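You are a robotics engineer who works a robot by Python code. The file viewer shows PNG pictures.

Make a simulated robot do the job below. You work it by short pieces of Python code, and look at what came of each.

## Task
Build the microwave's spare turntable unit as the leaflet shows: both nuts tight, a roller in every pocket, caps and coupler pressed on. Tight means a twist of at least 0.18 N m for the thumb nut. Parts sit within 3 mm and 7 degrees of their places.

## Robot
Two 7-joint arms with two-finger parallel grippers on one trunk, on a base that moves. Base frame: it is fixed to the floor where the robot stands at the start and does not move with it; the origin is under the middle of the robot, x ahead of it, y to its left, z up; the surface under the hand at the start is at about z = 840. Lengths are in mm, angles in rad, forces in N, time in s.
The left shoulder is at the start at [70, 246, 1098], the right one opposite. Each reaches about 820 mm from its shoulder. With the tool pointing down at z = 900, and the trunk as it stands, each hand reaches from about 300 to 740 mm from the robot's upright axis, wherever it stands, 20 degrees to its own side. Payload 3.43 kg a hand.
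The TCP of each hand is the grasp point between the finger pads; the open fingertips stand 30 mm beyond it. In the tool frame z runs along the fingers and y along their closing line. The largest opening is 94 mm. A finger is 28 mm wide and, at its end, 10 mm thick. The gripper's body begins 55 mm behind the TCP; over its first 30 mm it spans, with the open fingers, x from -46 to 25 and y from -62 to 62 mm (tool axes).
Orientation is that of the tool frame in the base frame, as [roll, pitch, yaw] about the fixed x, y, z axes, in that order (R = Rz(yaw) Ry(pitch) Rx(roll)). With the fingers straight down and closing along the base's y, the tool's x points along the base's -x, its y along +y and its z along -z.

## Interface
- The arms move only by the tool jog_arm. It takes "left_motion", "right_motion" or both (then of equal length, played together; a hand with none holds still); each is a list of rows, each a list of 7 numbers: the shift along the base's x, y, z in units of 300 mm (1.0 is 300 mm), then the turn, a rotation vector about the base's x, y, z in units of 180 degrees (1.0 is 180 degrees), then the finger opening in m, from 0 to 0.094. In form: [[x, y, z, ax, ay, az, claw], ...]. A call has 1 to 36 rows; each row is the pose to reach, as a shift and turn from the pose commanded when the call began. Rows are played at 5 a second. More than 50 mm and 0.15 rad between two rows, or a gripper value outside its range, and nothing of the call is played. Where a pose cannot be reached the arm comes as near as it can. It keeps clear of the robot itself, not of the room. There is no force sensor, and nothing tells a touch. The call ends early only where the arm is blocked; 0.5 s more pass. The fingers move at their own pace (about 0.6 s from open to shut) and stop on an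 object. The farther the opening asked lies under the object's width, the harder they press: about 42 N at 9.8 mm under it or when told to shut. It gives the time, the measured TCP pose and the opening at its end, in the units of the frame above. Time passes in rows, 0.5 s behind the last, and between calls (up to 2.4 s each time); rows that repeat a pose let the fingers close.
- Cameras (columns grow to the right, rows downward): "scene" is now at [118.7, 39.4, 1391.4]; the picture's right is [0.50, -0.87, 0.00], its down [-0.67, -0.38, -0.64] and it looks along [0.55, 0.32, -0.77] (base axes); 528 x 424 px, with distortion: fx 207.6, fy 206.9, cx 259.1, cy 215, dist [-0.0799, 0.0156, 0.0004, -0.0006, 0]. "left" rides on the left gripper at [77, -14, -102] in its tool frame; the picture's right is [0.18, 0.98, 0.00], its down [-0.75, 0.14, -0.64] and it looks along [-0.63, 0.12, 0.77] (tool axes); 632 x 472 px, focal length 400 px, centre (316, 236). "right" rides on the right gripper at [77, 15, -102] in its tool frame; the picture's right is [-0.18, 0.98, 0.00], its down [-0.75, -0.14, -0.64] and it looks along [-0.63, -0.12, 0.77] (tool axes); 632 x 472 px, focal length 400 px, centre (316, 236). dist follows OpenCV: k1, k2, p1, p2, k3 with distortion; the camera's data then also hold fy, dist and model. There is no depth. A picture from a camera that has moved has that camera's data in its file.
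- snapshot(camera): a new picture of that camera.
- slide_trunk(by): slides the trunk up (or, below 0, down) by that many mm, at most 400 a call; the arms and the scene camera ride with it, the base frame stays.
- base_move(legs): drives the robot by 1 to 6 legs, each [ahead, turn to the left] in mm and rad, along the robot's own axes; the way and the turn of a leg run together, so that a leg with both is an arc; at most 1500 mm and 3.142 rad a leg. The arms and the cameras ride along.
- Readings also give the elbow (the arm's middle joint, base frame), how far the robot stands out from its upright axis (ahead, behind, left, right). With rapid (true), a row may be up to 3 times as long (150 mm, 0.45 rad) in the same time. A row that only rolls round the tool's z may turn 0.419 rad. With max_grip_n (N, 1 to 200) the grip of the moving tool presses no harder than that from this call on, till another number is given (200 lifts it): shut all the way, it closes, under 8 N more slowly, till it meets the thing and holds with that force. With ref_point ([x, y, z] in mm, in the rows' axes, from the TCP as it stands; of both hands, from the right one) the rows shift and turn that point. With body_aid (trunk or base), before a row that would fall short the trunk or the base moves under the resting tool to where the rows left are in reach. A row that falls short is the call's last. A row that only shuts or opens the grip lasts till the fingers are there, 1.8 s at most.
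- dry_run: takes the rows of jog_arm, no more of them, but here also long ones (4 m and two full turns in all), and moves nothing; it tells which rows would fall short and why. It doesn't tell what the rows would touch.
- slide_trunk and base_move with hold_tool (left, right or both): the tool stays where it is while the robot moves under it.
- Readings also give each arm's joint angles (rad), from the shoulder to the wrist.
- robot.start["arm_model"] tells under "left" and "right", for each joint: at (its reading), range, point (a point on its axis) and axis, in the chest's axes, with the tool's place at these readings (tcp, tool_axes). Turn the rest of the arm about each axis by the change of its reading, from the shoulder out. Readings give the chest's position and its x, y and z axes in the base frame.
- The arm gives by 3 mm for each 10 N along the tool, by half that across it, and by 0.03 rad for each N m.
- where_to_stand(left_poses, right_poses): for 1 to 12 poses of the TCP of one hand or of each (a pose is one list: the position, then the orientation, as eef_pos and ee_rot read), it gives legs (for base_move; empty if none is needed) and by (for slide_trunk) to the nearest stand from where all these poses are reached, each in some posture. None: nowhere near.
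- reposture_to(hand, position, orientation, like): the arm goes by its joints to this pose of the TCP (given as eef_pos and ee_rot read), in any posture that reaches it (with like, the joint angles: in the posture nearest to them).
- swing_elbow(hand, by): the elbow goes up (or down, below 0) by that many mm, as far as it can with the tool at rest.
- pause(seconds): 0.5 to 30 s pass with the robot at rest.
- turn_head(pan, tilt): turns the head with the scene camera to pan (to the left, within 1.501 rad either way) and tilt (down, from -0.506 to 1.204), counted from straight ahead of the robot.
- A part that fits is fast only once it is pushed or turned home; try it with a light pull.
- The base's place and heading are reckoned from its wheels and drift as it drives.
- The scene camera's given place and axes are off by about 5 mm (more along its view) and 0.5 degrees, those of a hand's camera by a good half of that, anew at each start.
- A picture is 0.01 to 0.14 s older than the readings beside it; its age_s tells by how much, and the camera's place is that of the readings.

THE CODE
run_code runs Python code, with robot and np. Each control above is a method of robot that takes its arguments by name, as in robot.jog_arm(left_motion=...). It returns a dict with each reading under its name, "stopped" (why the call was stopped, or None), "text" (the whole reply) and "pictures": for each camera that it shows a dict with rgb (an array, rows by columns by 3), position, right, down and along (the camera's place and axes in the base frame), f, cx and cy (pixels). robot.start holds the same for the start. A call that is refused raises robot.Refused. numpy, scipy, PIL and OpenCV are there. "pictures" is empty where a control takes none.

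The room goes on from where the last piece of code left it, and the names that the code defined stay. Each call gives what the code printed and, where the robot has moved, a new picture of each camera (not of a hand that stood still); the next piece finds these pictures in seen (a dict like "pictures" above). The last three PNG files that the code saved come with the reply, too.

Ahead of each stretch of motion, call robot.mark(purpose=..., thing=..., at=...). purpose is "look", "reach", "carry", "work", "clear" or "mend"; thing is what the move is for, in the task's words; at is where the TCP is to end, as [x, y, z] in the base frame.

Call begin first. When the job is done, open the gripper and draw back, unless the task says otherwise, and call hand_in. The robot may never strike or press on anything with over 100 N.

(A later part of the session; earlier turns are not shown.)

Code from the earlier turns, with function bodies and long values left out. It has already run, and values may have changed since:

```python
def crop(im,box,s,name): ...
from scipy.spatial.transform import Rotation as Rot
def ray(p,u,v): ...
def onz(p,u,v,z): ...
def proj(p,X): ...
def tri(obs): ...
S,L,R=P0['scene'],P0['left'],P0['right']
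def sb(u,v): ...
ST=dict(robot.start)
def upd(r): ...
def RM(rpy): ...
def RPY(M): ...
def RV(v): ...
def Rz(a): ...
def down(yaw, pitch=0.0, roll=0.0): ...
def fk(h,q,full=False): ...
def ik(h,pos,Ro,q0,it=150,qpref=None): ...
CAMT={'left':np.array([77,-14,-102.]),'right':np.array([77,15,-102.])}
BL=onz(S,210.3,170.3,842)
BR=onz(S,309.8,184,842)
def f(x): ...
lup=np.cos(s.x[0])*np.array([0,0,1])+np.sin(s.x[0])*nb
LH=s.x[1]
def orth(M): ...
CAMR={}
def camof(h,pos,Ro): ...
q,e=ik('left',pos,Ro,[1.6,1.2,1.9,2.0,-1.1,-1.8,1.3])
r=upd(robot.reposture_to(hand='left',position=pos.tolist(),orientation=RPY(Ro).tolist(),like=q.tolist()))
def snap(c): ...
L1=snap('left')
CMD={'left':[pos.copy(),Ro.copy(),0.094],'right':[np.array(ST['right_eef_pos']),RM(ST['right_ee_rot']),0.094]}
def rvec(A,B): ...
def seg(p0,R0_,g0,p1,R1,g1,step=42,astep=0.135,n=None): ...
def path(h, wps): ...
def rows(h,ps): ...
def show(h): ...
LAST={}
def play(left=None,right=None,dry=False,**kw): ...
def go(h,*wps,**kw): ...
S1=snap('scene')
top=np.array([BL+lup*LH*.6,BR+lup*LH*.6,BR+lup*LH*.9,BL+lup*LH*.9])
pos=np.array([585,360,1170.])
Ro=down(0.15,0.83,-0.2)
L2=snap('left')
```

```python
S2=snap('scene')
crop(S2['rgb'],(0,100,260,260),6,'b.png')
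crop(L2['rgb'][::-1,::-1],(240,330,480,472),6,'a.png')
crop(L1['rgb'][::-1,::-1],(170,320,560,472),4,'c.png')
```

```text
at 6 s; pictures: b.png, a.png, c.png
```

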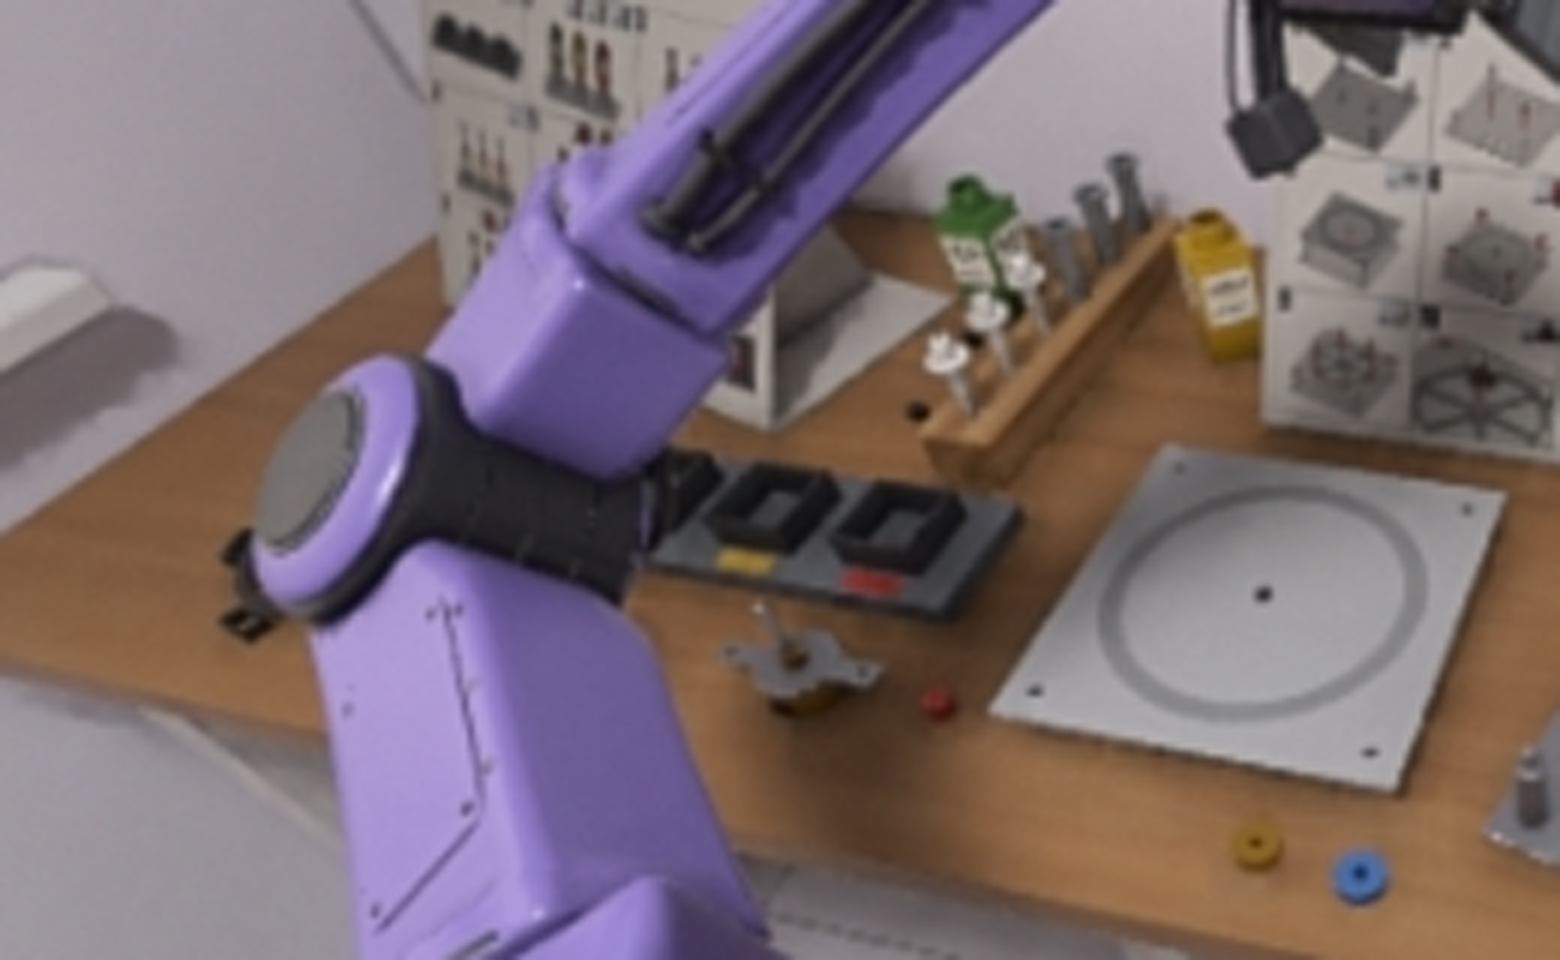

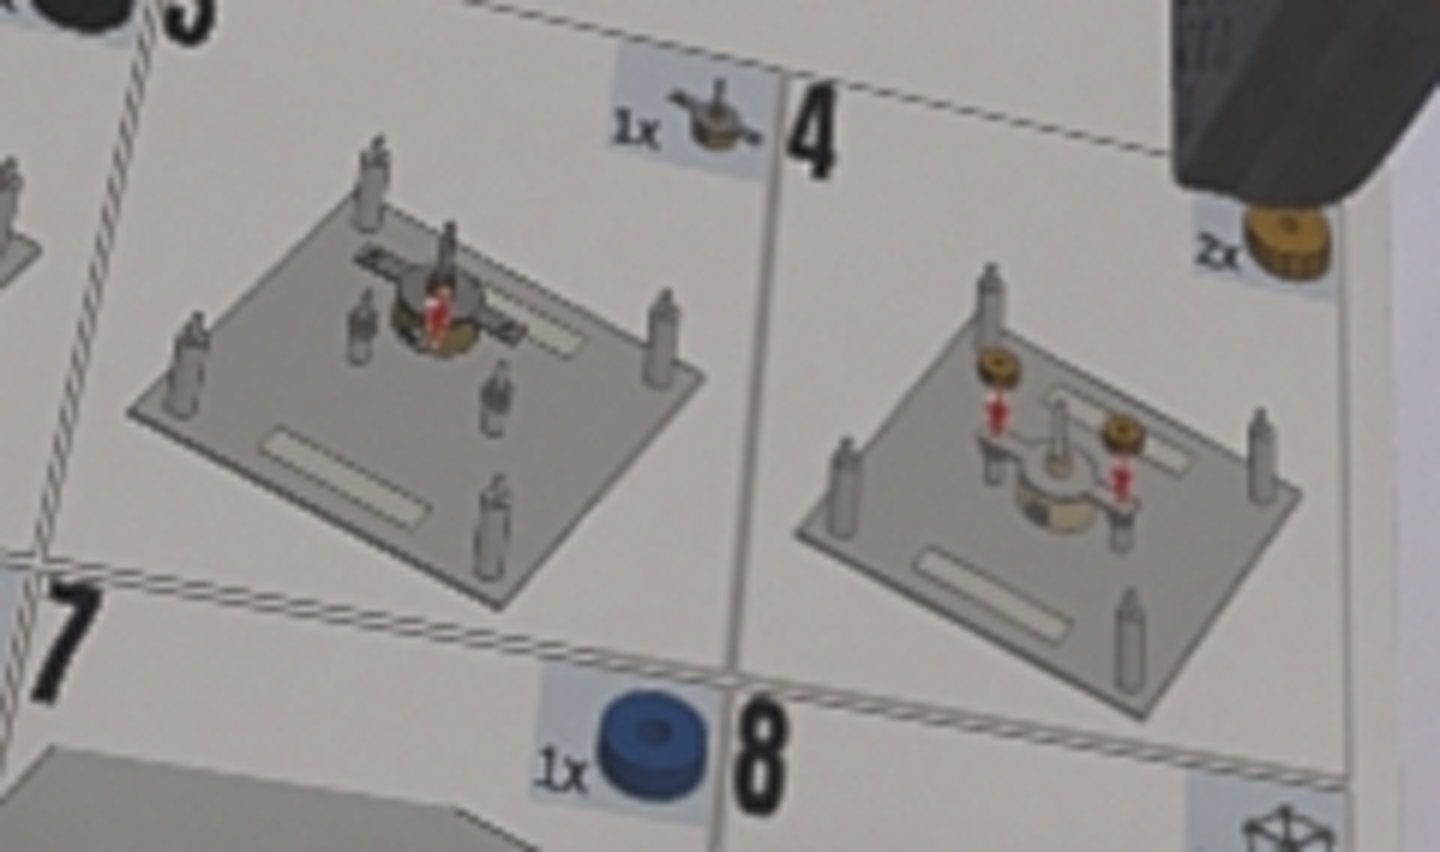

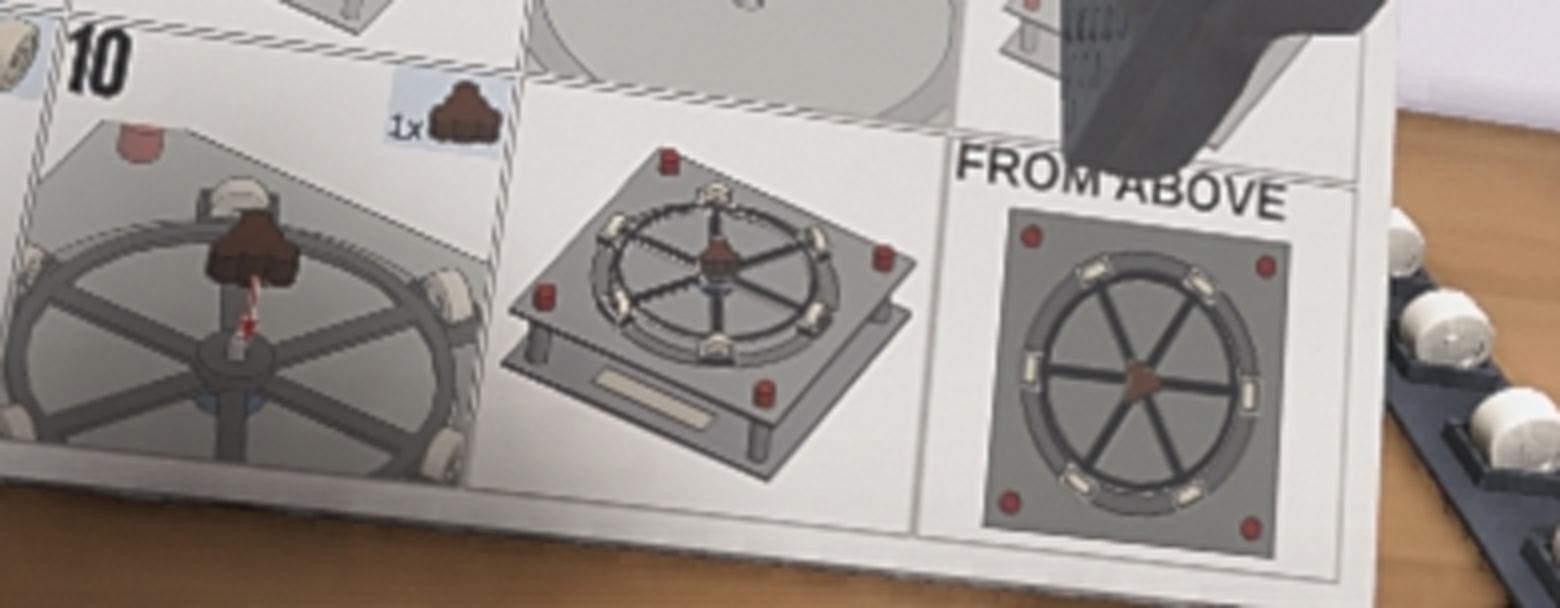

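```python
TH=0.302
U=np.array([np.cos(TH),np.sin(TH),0]);V=np.array([-np.sin(TH),np.cos(TH),0])
def s6(u,v): return ((u+.5)/6-.5,100+(v+.5)/6-.5)
for n,uv,z in [('grom1',(918,411),845),('grom2',(972,340),845),('motor',(795,660),868),('cap',(938,702),848),('ringpocket',(245,625),848),('ringpocket2',(238,548),848),('nut',(1257,845),848),('blue',(1360,874),848),('rackfront',(985,490),840),('rackback',(1175,222),875),('pump1',(947,352),930),('leaf2',(775,430),840),('leaf2back',(950,297),840),('tablecorner',(440,240),840),('tableL',(0,535),840),('tableF',(0,665),840),('green',(1010,330),840),('yellow',(1235,360),840)]:
    X=onz(S2,*s6(*uv),z);print(n,X,'uv',X@U,X@V)
print(S2['position'],S['position'])
print(tri([(L1,42,93),(S,*sb(864,122))]))
print(tri([(L1,604.5,48),(S,210.3,170.3)]))
print(tri([(L,421,249.5),(S,210.3,170.3)]))
print(tri([(L,421,249.5),(L1,604.5,48)]))
print(tri([(L,227,28.5),(S2,*s6(1370,752))]))
print(tri([(L,271.5,221.5),(S2,*s6(1467,510))]))
```

```text
grom1 [513.11 799.74 845.  ] uv 727.7551059316887 610.9365364839764
grom2 [595.72 832.82 845.  ] uv 816.4662765644905 617.9412442561726
motor [299.09 648.55 868.  ] uv 478.4546232582206 530.2354939704431
cap [327.34 569.31 848.  ] uv 481.85774600363044 446.18737003946154
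ringpocket [ 138.61 1027.55  848.  ] uv 437.9611386193904 939.8176865528097
ringpocket2 [ 172.35 1114.87  848.  ] uv 496.14376718547055 1013.1520824689854
nut [343.93 347.83 848.  ] uv 431.82178128642613 229.7888720852425
blue [356.48 291.35 848.  ] uv 427.00669689306284 172.13749349664667
rackfront [478.5  694.78 840.  ] uv 663.493481887764 521.0164092625556
rackback [768.09 768.69 875.  ] uv 961.9644585222198 505.4510220177291
pump1 [504.1  713.88 930.  ] uv 693.6124413925803 531.6380292562122
leaf2 [449.32 885.61 840.  ] uv 692.3958253151523 711.8903564178453
leaf2back [634.49 903.84 840.  ] uv 874.6017724040081 674.2147844141135
tablecorner [ 476.82 1421.78  840.  ] uv 878.1250579174194 1215.617688304989
tableL [  87.76 1313.07  840.  ] uv 474.33010783435503 1227.5424997500093
tableF [  34.59 1155.11  840.  ] uv 376.5848531385976 1092.5423336004962
green [624.29 823.24 840.  ] uv 840.8951830818776 600.294806484828
yellow [678.48 639.75 840.  ] uv 838.0603933418142 408.9994990679426
[ 118.7   39.6 1391.4] [ 118.7   39.4 1391.4]
(array([953.27,  36.06, 853.68]), [6.95, 6.95])
(array([608.34, 553.97, 861.2 ]), [2.9, 2.9])
(array([635.32, 580.7 , 829.06]), [2.14, 2.14])
(array([621.06, 573.31, 842.56]), [0.42, 0.42])
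(array([409.99, 324.41, 863.72]), [3.83, 3.83])
(array([601.01, 383.39, 860.21]), [2.28, 2.28])
at 6 s; pictures: none, as the robot has not moved
```

```python
def toolof(h,p):
    M=orth(np.c_[p['right'],p['down'],p['along']]);Rt=M@CAMR[h].T
    return np.array(p['position'])-Rt@CAMT[h],Rt
print(CAMR)
for p,(cp,cR) in((L1,(np.array([540,350,1085.]),down(0.15,0.55,-0.1))),(L2,(pos,Ro))):
    t,Rt=toolof('left',p);print(t-cp,1000*rvec(Rt,cR))
for i in range(3):
    p=snap('left');print(p['position'],p['along']*1000)
tc=camof('left',np.zeros(3),np.eye(3))
def ony(p,u,v,y):
    o,d=ray(p,u,v); return o+d*(y-o[1])/d[1]
for uv in[(458,157),(433,214),(445,254),(470,197)]:print(uv,ony(tc,*uv,47))
for uv in[(196,112),(197,178),(186,210)]:print(uv,ony(tc,*uv,-47))
for z in(100,200,300,400):print(z,onz(S2,268,343,z),onz(S2,298,364,z),onz(S2,255,345,z))
print('leg',onz(S2,222,310,0),onz(S2,222,310,0)@U,onz(S2,222,310,0)@V)
crop(S2['rgb'],(130,230,528,424),4,'b.png')
crop(L2['rgb'],(100,90,540,290),3.6,'a.png')
for n,ps in dict(g=[[513,800,875],[596,833,875],[537,138,900]]).items():
    print(robot.where_to_stand(left_poses=[p+RPY(down(0.3)).tolist() for p in ps])['text'])
```

```text
{'left': array([[ 0.18, -0.75, -0.63],
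       [ 0.98,  0.14,  0.12],
       [ 0.  , -0.64,  0.77]]), 'right': array([[-0.18, -0.75, -0.63],
       [ 0.98, -0.14, -0.12],
       [ 0.  , -0.64,  0.77]])}
[0.42 1.01 0.55] [1.98 2.76 3.11]
[ 1.91  0.96 -2.27] [1.85 0.55 0.86]
[ 459.6  348.2 1180.3] [991.9 112.9 -57. ]
[ 459.6  348.2 1180.3] [991.9 112.9 -57. ]
[ 459.6  348.2 1180.3] [991.9 112.9 -57. ]
(458, 157) [18.9  47.   22.51]
(433, 214) [-5.4  47.   21.33]
(445, 254) [-6.88 47.    0.19]
(470, 197) [15.34 47.    3.07]
(196, 112) [  9.66 -47.    41.39]
(197, 178) [-20.1  -47.    42.55]
(186, 210) [-23.12 -47.    23.86]
100 [284.92  78.72 100.  ] [ 274.42 -104.68  100.  ] [241.32 135.24 100.  ]
200 [272.05  75.69 200.  ] [262.36 -93.5  200.  ] [231.83 127.83 200.  ]
300 [259.18  72.66 300.  ] [250.3  -82.33 300.  ] [222.33 120.42 300.  ]
400 [246.31  69.63 400.  ] [238.24 -71.16 400.  ] [212.84 113.02 400.  ]
leg [316.54 426.4    0.  ] 429.0420498266156 312.95324597788624
legs: [[0.0, 1.25], [237.2, 0.0], [0.0, -1.511]]
by: 0.0
at 6 s; pictures: scene, b.png, a.png
```

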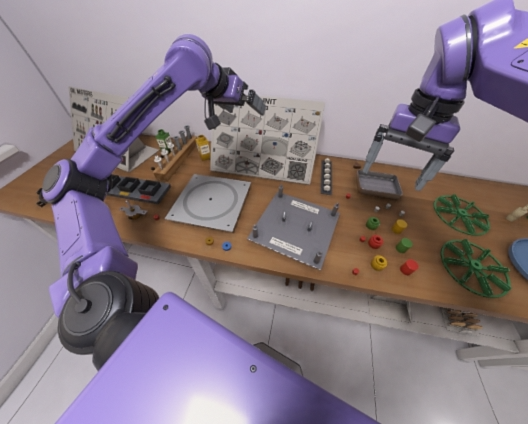

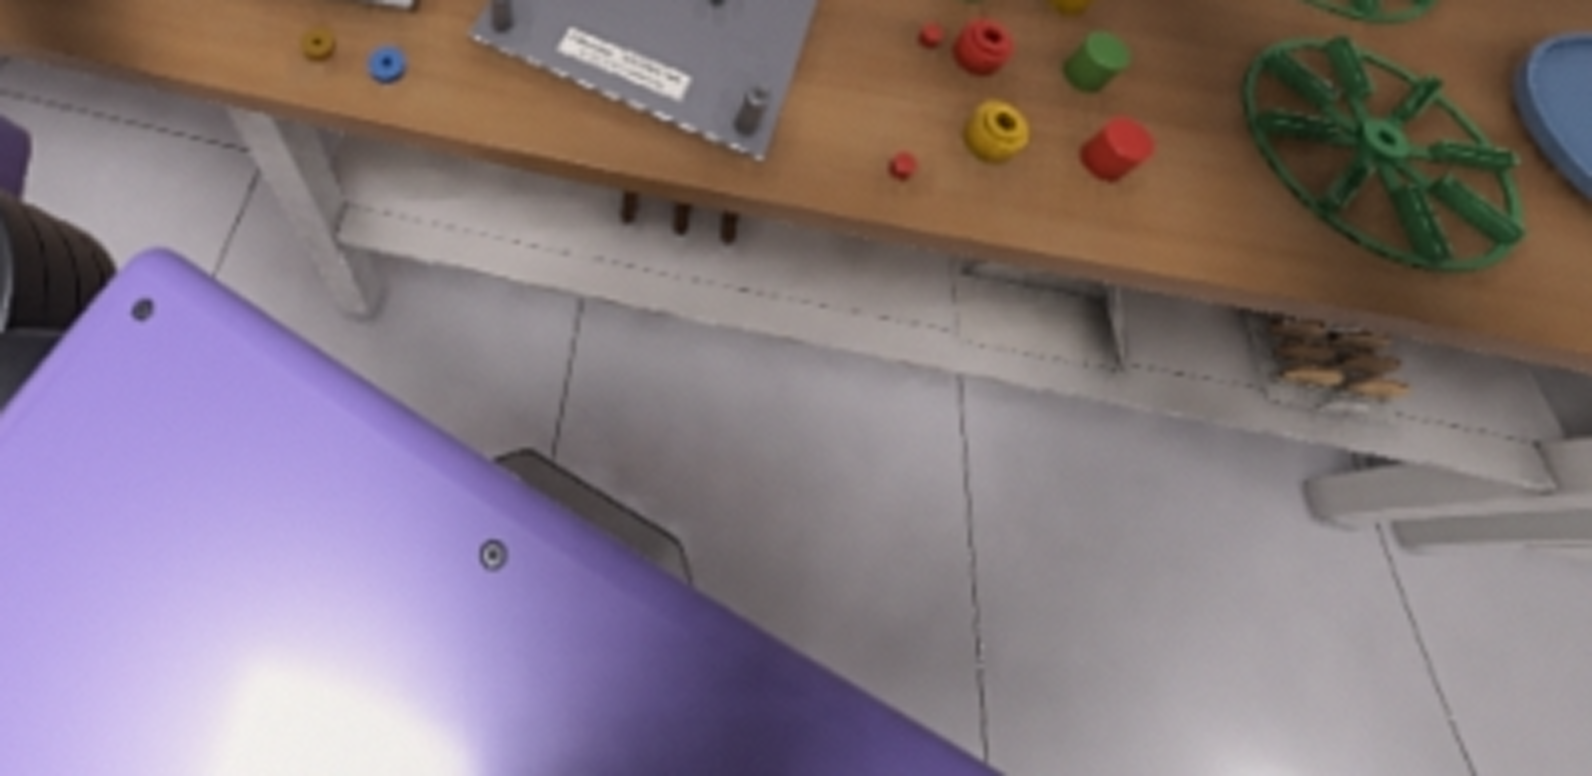

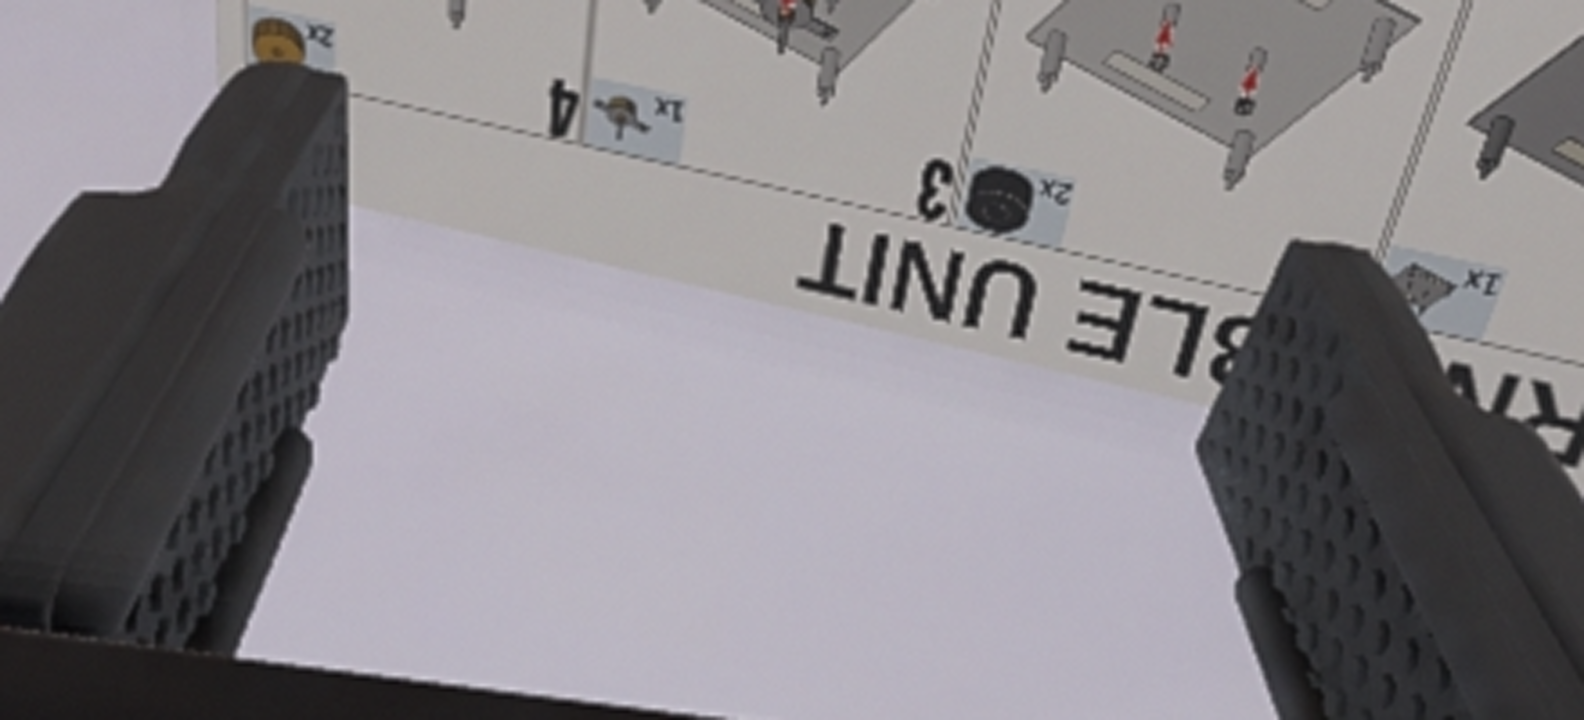

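```python
robot.mark(purpose='look',thing='second thumb nut',at=CMD['left'][0].tolist())
r=upd(robot.turn_head(pan=-0.45,tilt=0.75))
S3=snap('scene')
crop(S3['rgb'],(0,60,528,330),3,'a.png')
```

```text
at 7 s; pictures: scene, a.png
```

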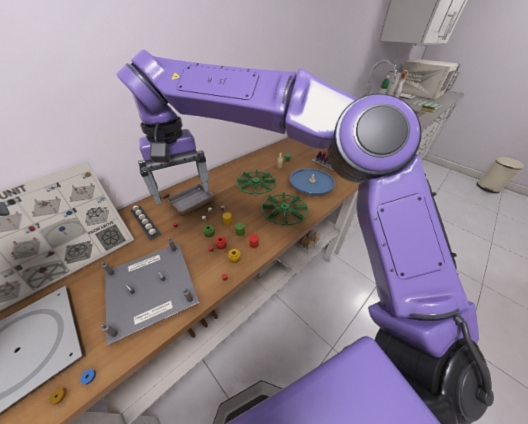

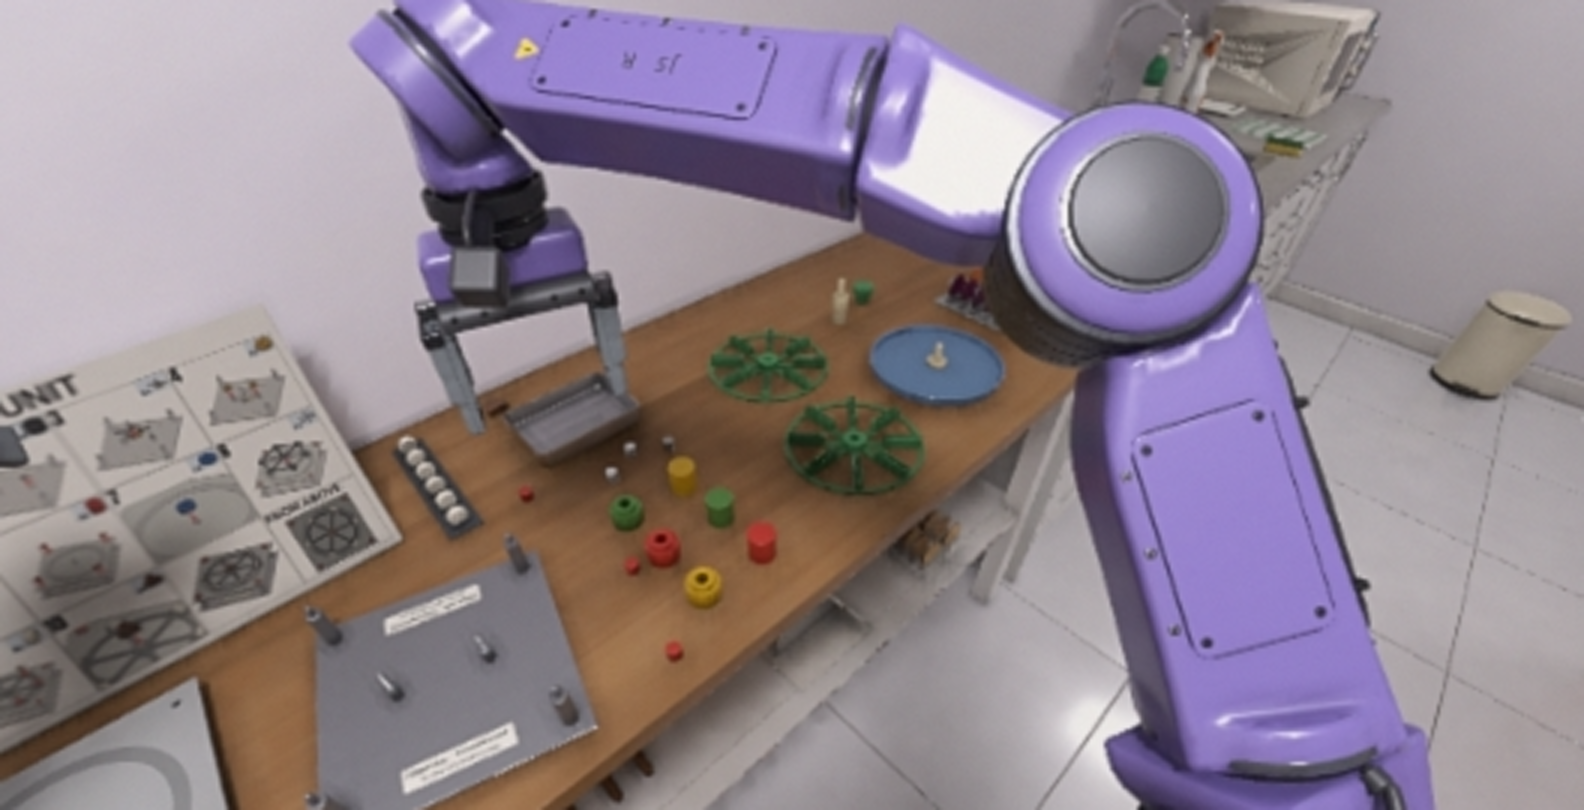

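```python
for z in(843,850,860,870):
    a,b,c,m=[onz(L,*uv,z) for uv in[(227,28.3),(271.3,221.3),(477.5,-1),(355.3,129.8)]]
    print(z,a,b,np.linalg.norm(a-b),np.linalg.norm(a-c),np.linalg.norm(a-m)*2**.5,np.linalg.norm(b-m)*2**.5, 'edge',np.linalg.norm(onz(L,196.5,4,z)-onz(L,258,236,z)))
p1=onz(R,409,109,844);p2=onz(R,613,66,844);p3=onz(L,116,23,844)
print(p1,p2,p3,np.linalg.norm(p1-p2),np.linalg.norm(p2-p3))
print('corner',onz(R,392,129.5,844))
crop(S3['rgb'],(0,260,130,424),7,'a.png')
crop(S['rgb'],(155,160,275,260),10,'b.png')
```

```text
843 [411.51 322.74 843.  ] [611.52 383.52 843.  ] 209.0378307510608 208.32990806482118 208.1672786184036 209.2349607597422 edge 250.17749900127947
850 [409.71 323.86 850.  ] [605.97 383.49 850.  ] 205.122217116441 204.42755495683696 204.26797182062785 205.3156545640822 edge 245.49127343796937
860 [407.14 325.45 860.  ] [598.05 383.46 860.  ] 199.52848335269837 198.85276480257352 198.69753353809082 199.71664571313903 edge 238.79666549038365
870 [404.57 327.04 870.  ] [590.13 383.42 870.  ] 193.93474958895578 193.27797464831022 193.12709525555405 194.117636862196 edge 232.10205754279792
[634.07  42.05 844.  ] [627.01 243.78 844.  ] [424.48 230.91 844.  ] 201.8532099734571 202.94296078136978
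corner [654.22  22.68 844.  ]
at 7 s; pictures: a.png, b.png
```

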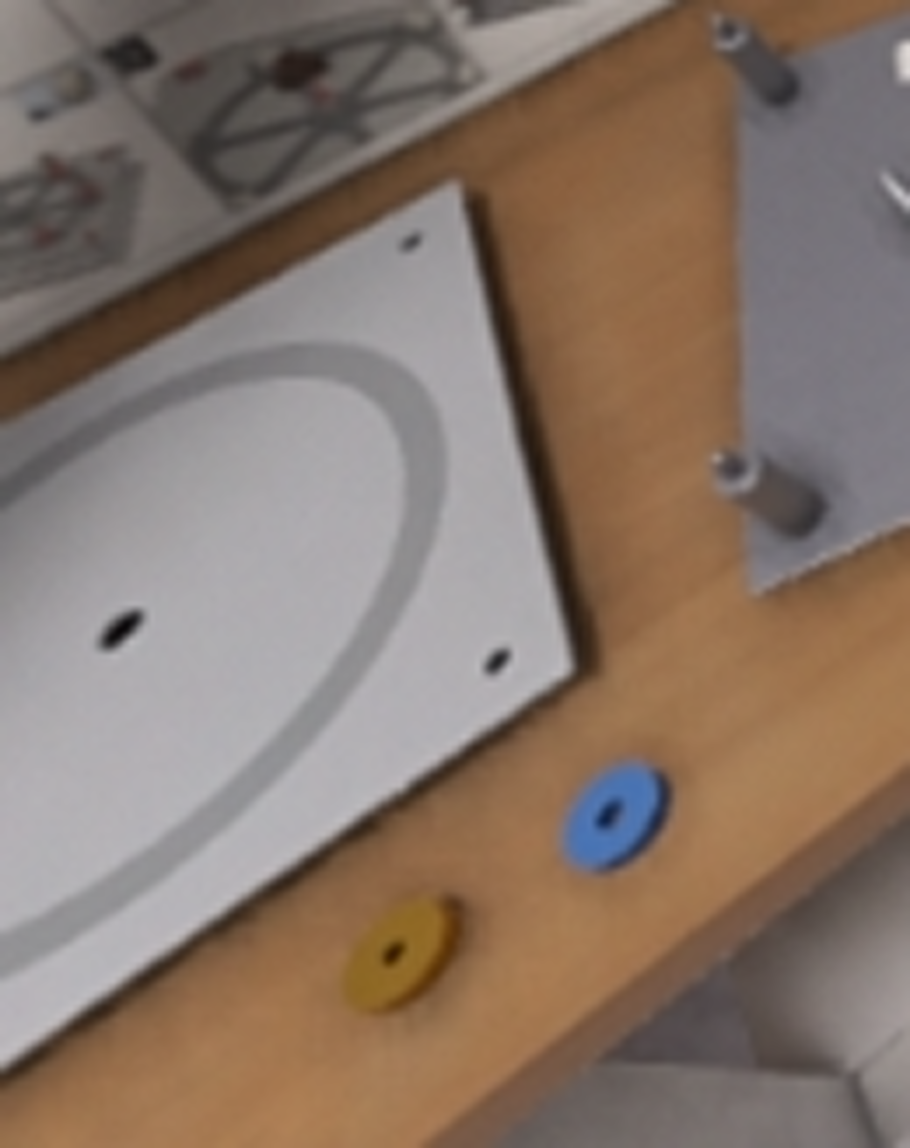

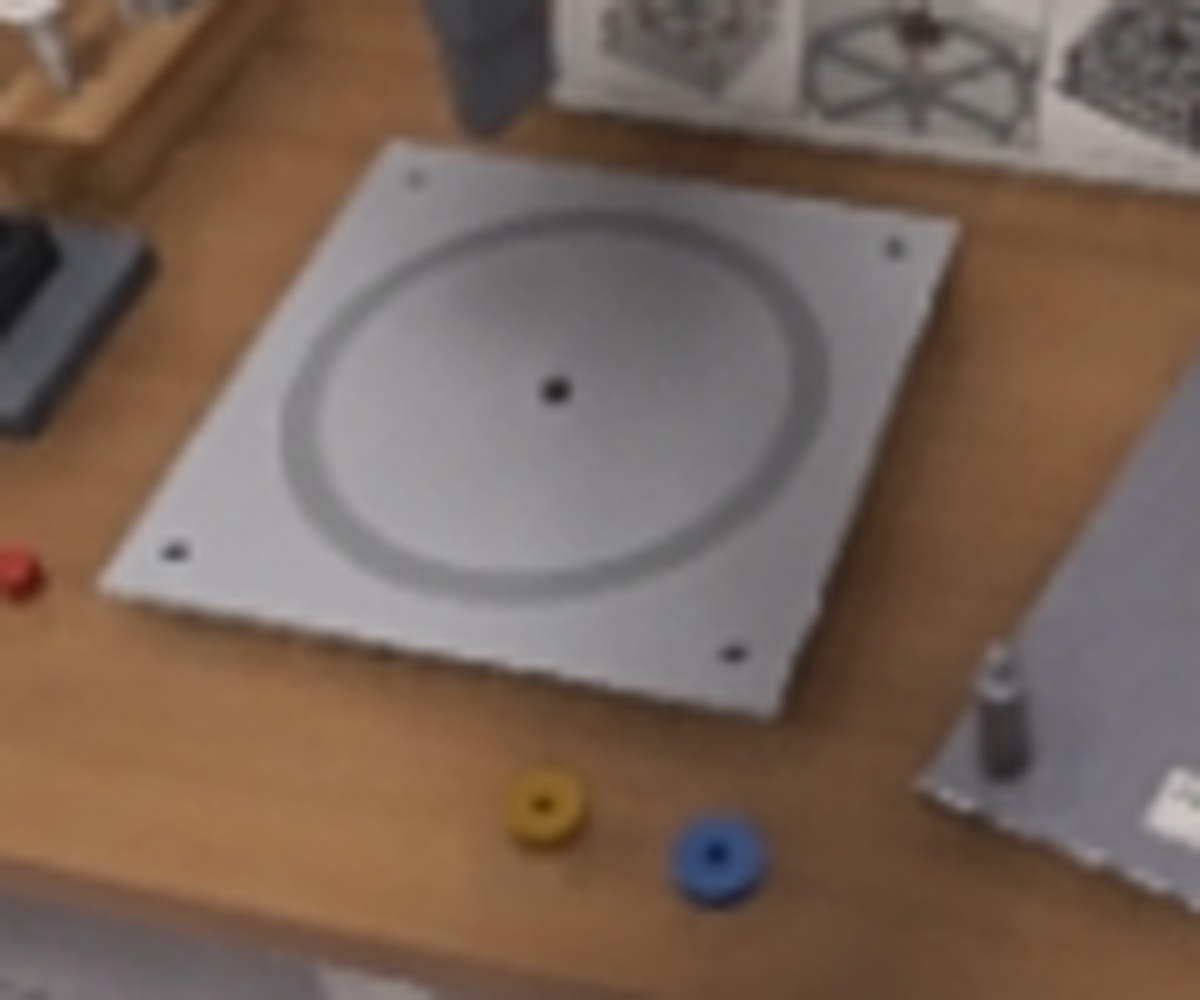

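```python
def rebase(old,new):
    # carry commanded poses along with the base
    a=new[2]-old[2];M=Rz(a)
    for h in CMD:
        CMD[h][0]=M@(CMD[h][0]-[old[0],old[1],0])+[new[0],new[1],0];CMD[h][1]=M@CMD[h][1]
def drive(legs):
    old=list(ST['robot x, y, heading']);r=upd(robot.base_move(legs=legs));print(r['text']);rebase(old,ST['robot x, y, heading'])
    for h in CMD: show(h)
    return r
robot.mark(purpose='reach',thing='grommet',at=[513,800,1000])
drive([[0,1.28],[230,0]])
S4=snap('scene');R4=snap('right');L4=snap('left')
crop(S4['rgb'],(0,60,400,330),4,'a.png')
```

```text
clock: 12.6
left_eef_pos: [-116.6, 889.6, 1167.4]
left_ee_rot: [-2.944, 0.832, -1.705]
left_width: 94.1
left_joint angles: [1.716, 1.244, 1.969, 1.773, -1.3, -1.555, 1.054]
left_elbow: [-370.7, 547.6, 1125.7]
right_eef_pos: [253.1, 720.5, 1155.6]
right_ee_rot: [-3.141, -0.002, -1.855]
right_width: 93.9
right_joint angles: [2.388, 0.154, 1.044, 1.143, 1.765, 2.016, -3.011]
right_elbow: [398.7, 423.9, 1298.6]
trunk travel left (down, up): [-678.0, 162.0]
robot x, y, heading: [64.6, 226.4, 1.291]
stands out: [618.0, 272.0, 581.0, 344.0]
chest position: [65.6, 227.3, 1097.1]
chest axes: [[0.2791, 0.9603, -0.0014], [-0.9603, 0.2791, -0.0002], [0.0002, 0.0014, 1.0]]
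head pan, tilt: [-0.452, 0.749]
left at [-116.6  889.6 1167.4] err [ 3.    2.24 -2.6 ] roterr(mrad) [ 2.19  1.35 -4.63] w 94.1 q [1.716, 1.244, 1.969, 1.773, -1.3, -1.555, 1.054] elbow [-370.7, 547.6, 1125.7] t 12.6
right at [ 253.1  720.5 1155.6] err [ 3.26  0.58 -1.  ] roterr(mrad) [-3.49 -1.27 -5.81] w 93.9 q [2.388, 0.154, 1.044, 1.143, 1.765, 2.016, -3.011] elbow [398.7, 423.9, 1298.6] t 12.6
at 13 s; pictures: scene, right, left, a.png
```

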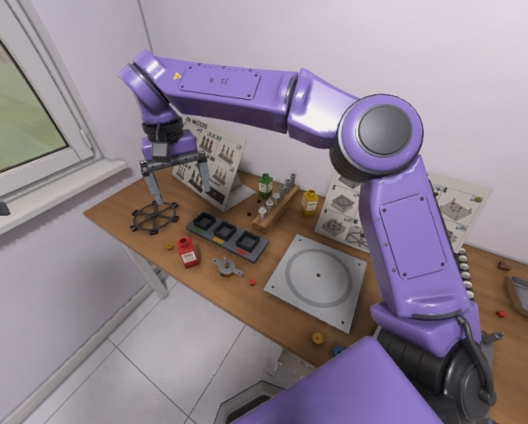

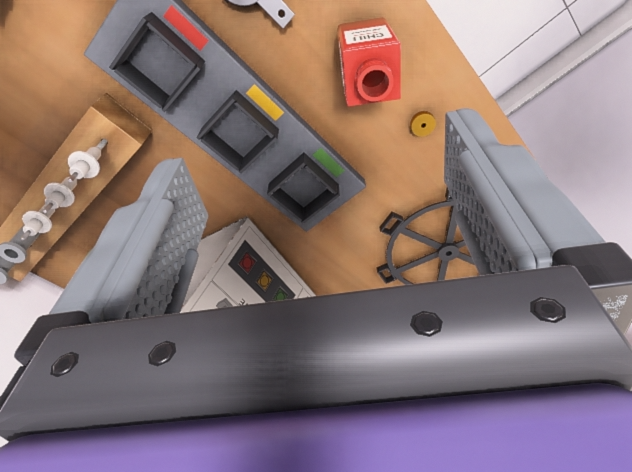

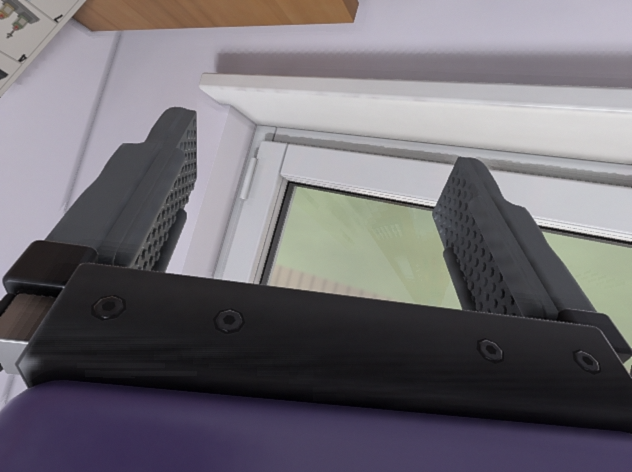

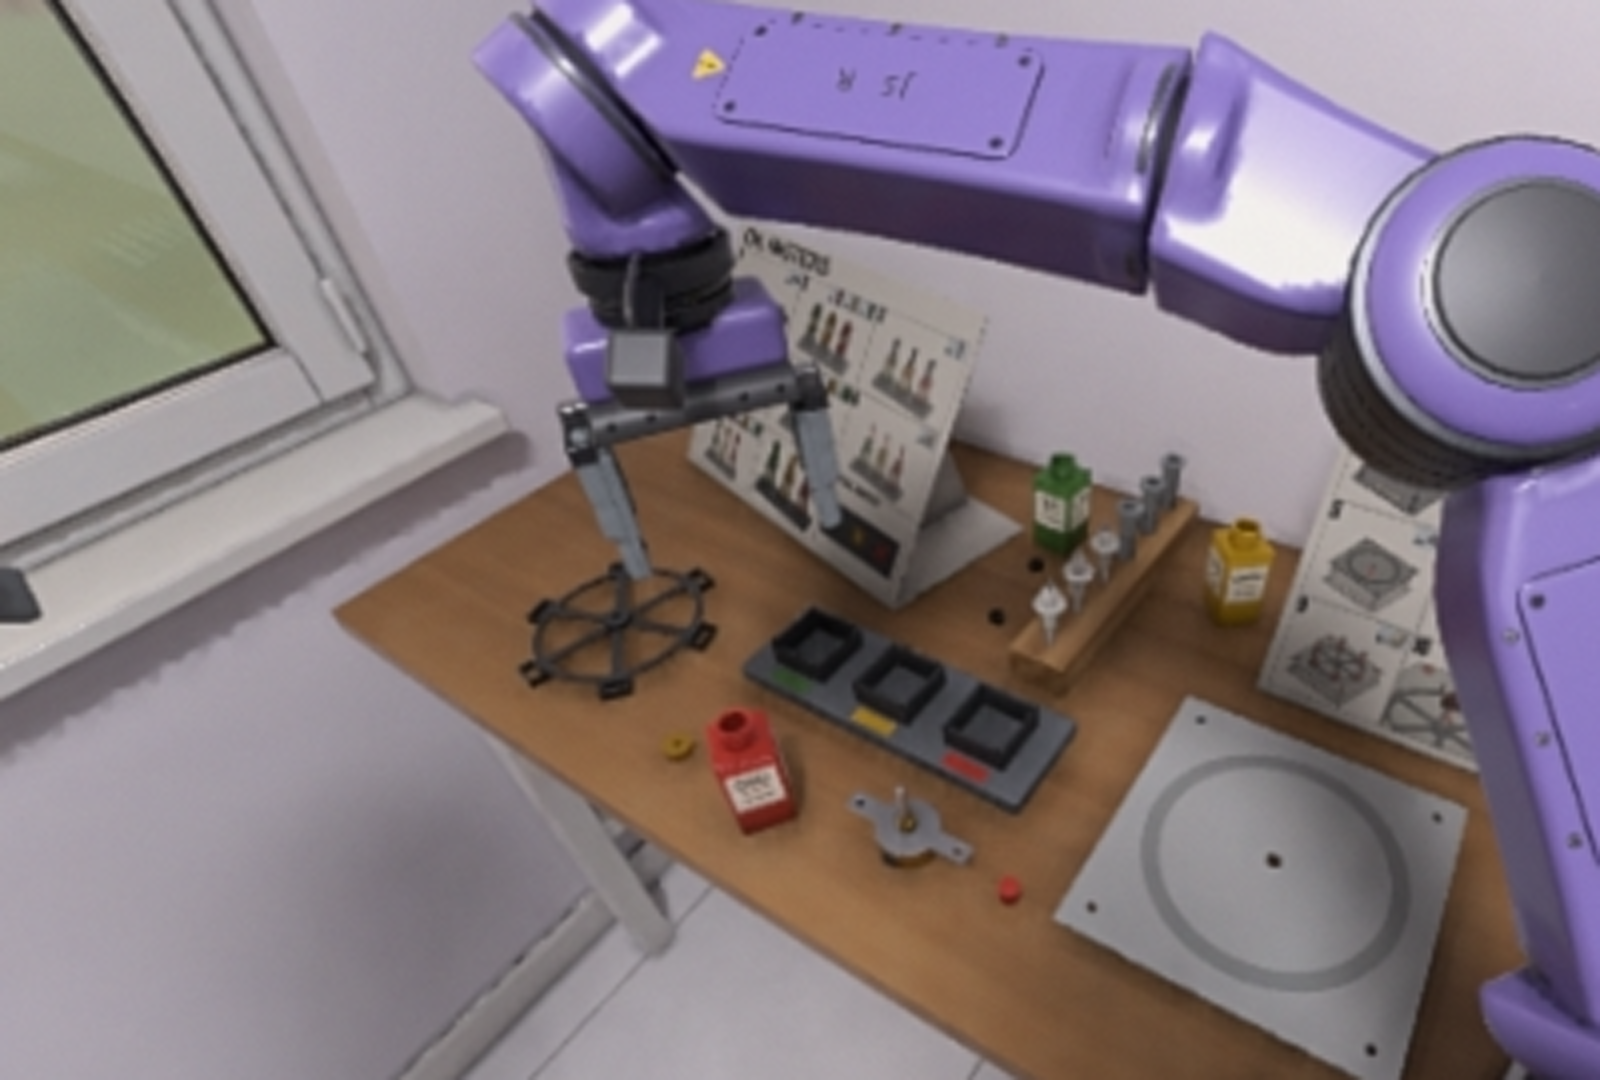

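```python
def s4(u,v): return ((u+.5)/4-.5,60+(v+.5)/4-.5)
for n,uv,z in [('grom1',(997,617),845),('grom2',(1037,565),845),('motor',(907,823),868),('earL',(860,803),866),('earR',(958,852),866),('cap',(1010,888),850),('ring',(620,620),850),('nut2',(678,745),848),('redbase',(770,830),840),('rackFL',(1012,672),840),('rackFR',(1052,698),840),('leaf2',(893,605),840),('leaf2back',(1020,527),840),('greenbase',(1068,556),840),('greenbaseL',(1036,540),840),('plate',(1273,860),858),('ph1',(1092,907),858),('ph2',(1371,1050),858),('ph3',(1437,818),858),('ph4',(1201,720),858)]:
    X=onz(S4,*s4(*uv),z);print(n,X,'uv %.0f %.0f'%(X@U,X@V))
for n,uv,z in [('nut2',(423.5,125),848),('ring',(447,251),850),('earL',(282,13),866),('rackFL',(152,128),872),('rackFR',(107,93),872),('leaf2',(245,217),840)]:
    X=onz(R4,*uv,z);print('R',n,X,'uv %.0f %.0f'%(X@U,X@V))
for n,a,b in [('redtop',(375,82),(735,722)),('pump1',(84,165),(1049,602)),('pump2',(57,195),(1078,573)),('pump3',(35,223),(1105,545)),('cyl',(10,252),(1131,505)),('nut2',(423.5,125),(678,745)),('ear',(282,13),(860,803))]:
    X,e=tri([(R4,*a),(S4,*s4(*b))]);print(n,X,e,'uv %.0f %.0f'%(X@U,X@V))
for n,a,b in [('greentop',(966,183),(1062,460)),('yeltop',(1207,216),(1246,524)),('leaf2top',None,None)][:2]:
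    X,e=tri([(S2,*s6(*a)),(S4,*s4(*b))]);print(n,X,e,'uv %.0f %.0f'%(X@U,X@V))
crop(R4['rgb'],(200,0,520,290),4,'a.png')
crop(S4['rgb'],(200,160,380,335),7,'b.png')
```

```text
grom1 [512.35 814.1  845.  ] uv 731 625
grom2 [596.4  848.26 845.  ] uv 822 632
motor [299.32 664.49 868.  ] uv 483 545
earL [283.41 704.6  866.  ] uv 480 588
earR [313.14 620.42 866.  ] uv 484 499
cap [327.95 579.86 850.  ] uv 486 456
ring [ 227.34 1058.15  850.  ] uv 532 943
nut2 [203.65 870.43 848.  ] uv 453 770
redbase [222.72 748.08 840.  ] uv 435 648
rackFL [477.33 750.96 840.  ] uv 679 575
rackFR [482.95 702.21 840.  ] uv 670 527
leaf2 [448.86 902.96 840.  ] uv 697 729
leaf2back [631.99 916.45 840.  ] uv 876 687
greenbase [635.89 841.85 840.  ] uv 857 615
greenbaseL [629.22 886.32 840.  ] uv 864 659
plate [483.85 462.27 858.  ] uv 599 297
ph1 [358.39 526.28 858.  ] uv 499 396
ph2 [418.31 335.84 858.  ] uv 499 196
ph3 [608.84 396.13 858.  ] uv 699 197
ph4 [549.19 586.57 858.  ] uv 699 397
R nut2 [198.12 869.88 848.  ] uv 448 772
R ring [ 224.39 1060.51  850.  ] uv 530 946
R earL [277.68 704.53 866.  ] uv 475 590
R rackFL [447.97 733.94 872.  ] uv 646 567
R rackFR [461.94 686.45 872.  ] uv 645 518
R leaf2 [443.96 891.47 840.  ] uv 689 719
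redtop [228.21 763.23 953.1 ] [3.04, 3.04] uv 445 661
pump1 [493.19 720.47 935.41] [2.38, 2.38] uv 685 541
pump2 [539.36 731.85 936.3 ] [0.8, 0.8] uv 733 538
pump3 [587.84 745.82 935.09] [0.06, 0.06] uv 783 537
cyl [632.39 757.61 949.17] [3.09, 3.09] uv 829 535
nut2 [200.68 864.84 855.28] [2.41, 2.41] uv 449 766
ear [280.15 703.75 867.78] [2.78, 2.78] uv 477 589
greentop [683.48 902.57 914.94] [1.63, 1.63] uv 921 658
yeltop [730.53 690.62 919.43] [0.13, 0.13] uv 903 442
at 13 s; pictures: a.png, b.png
```

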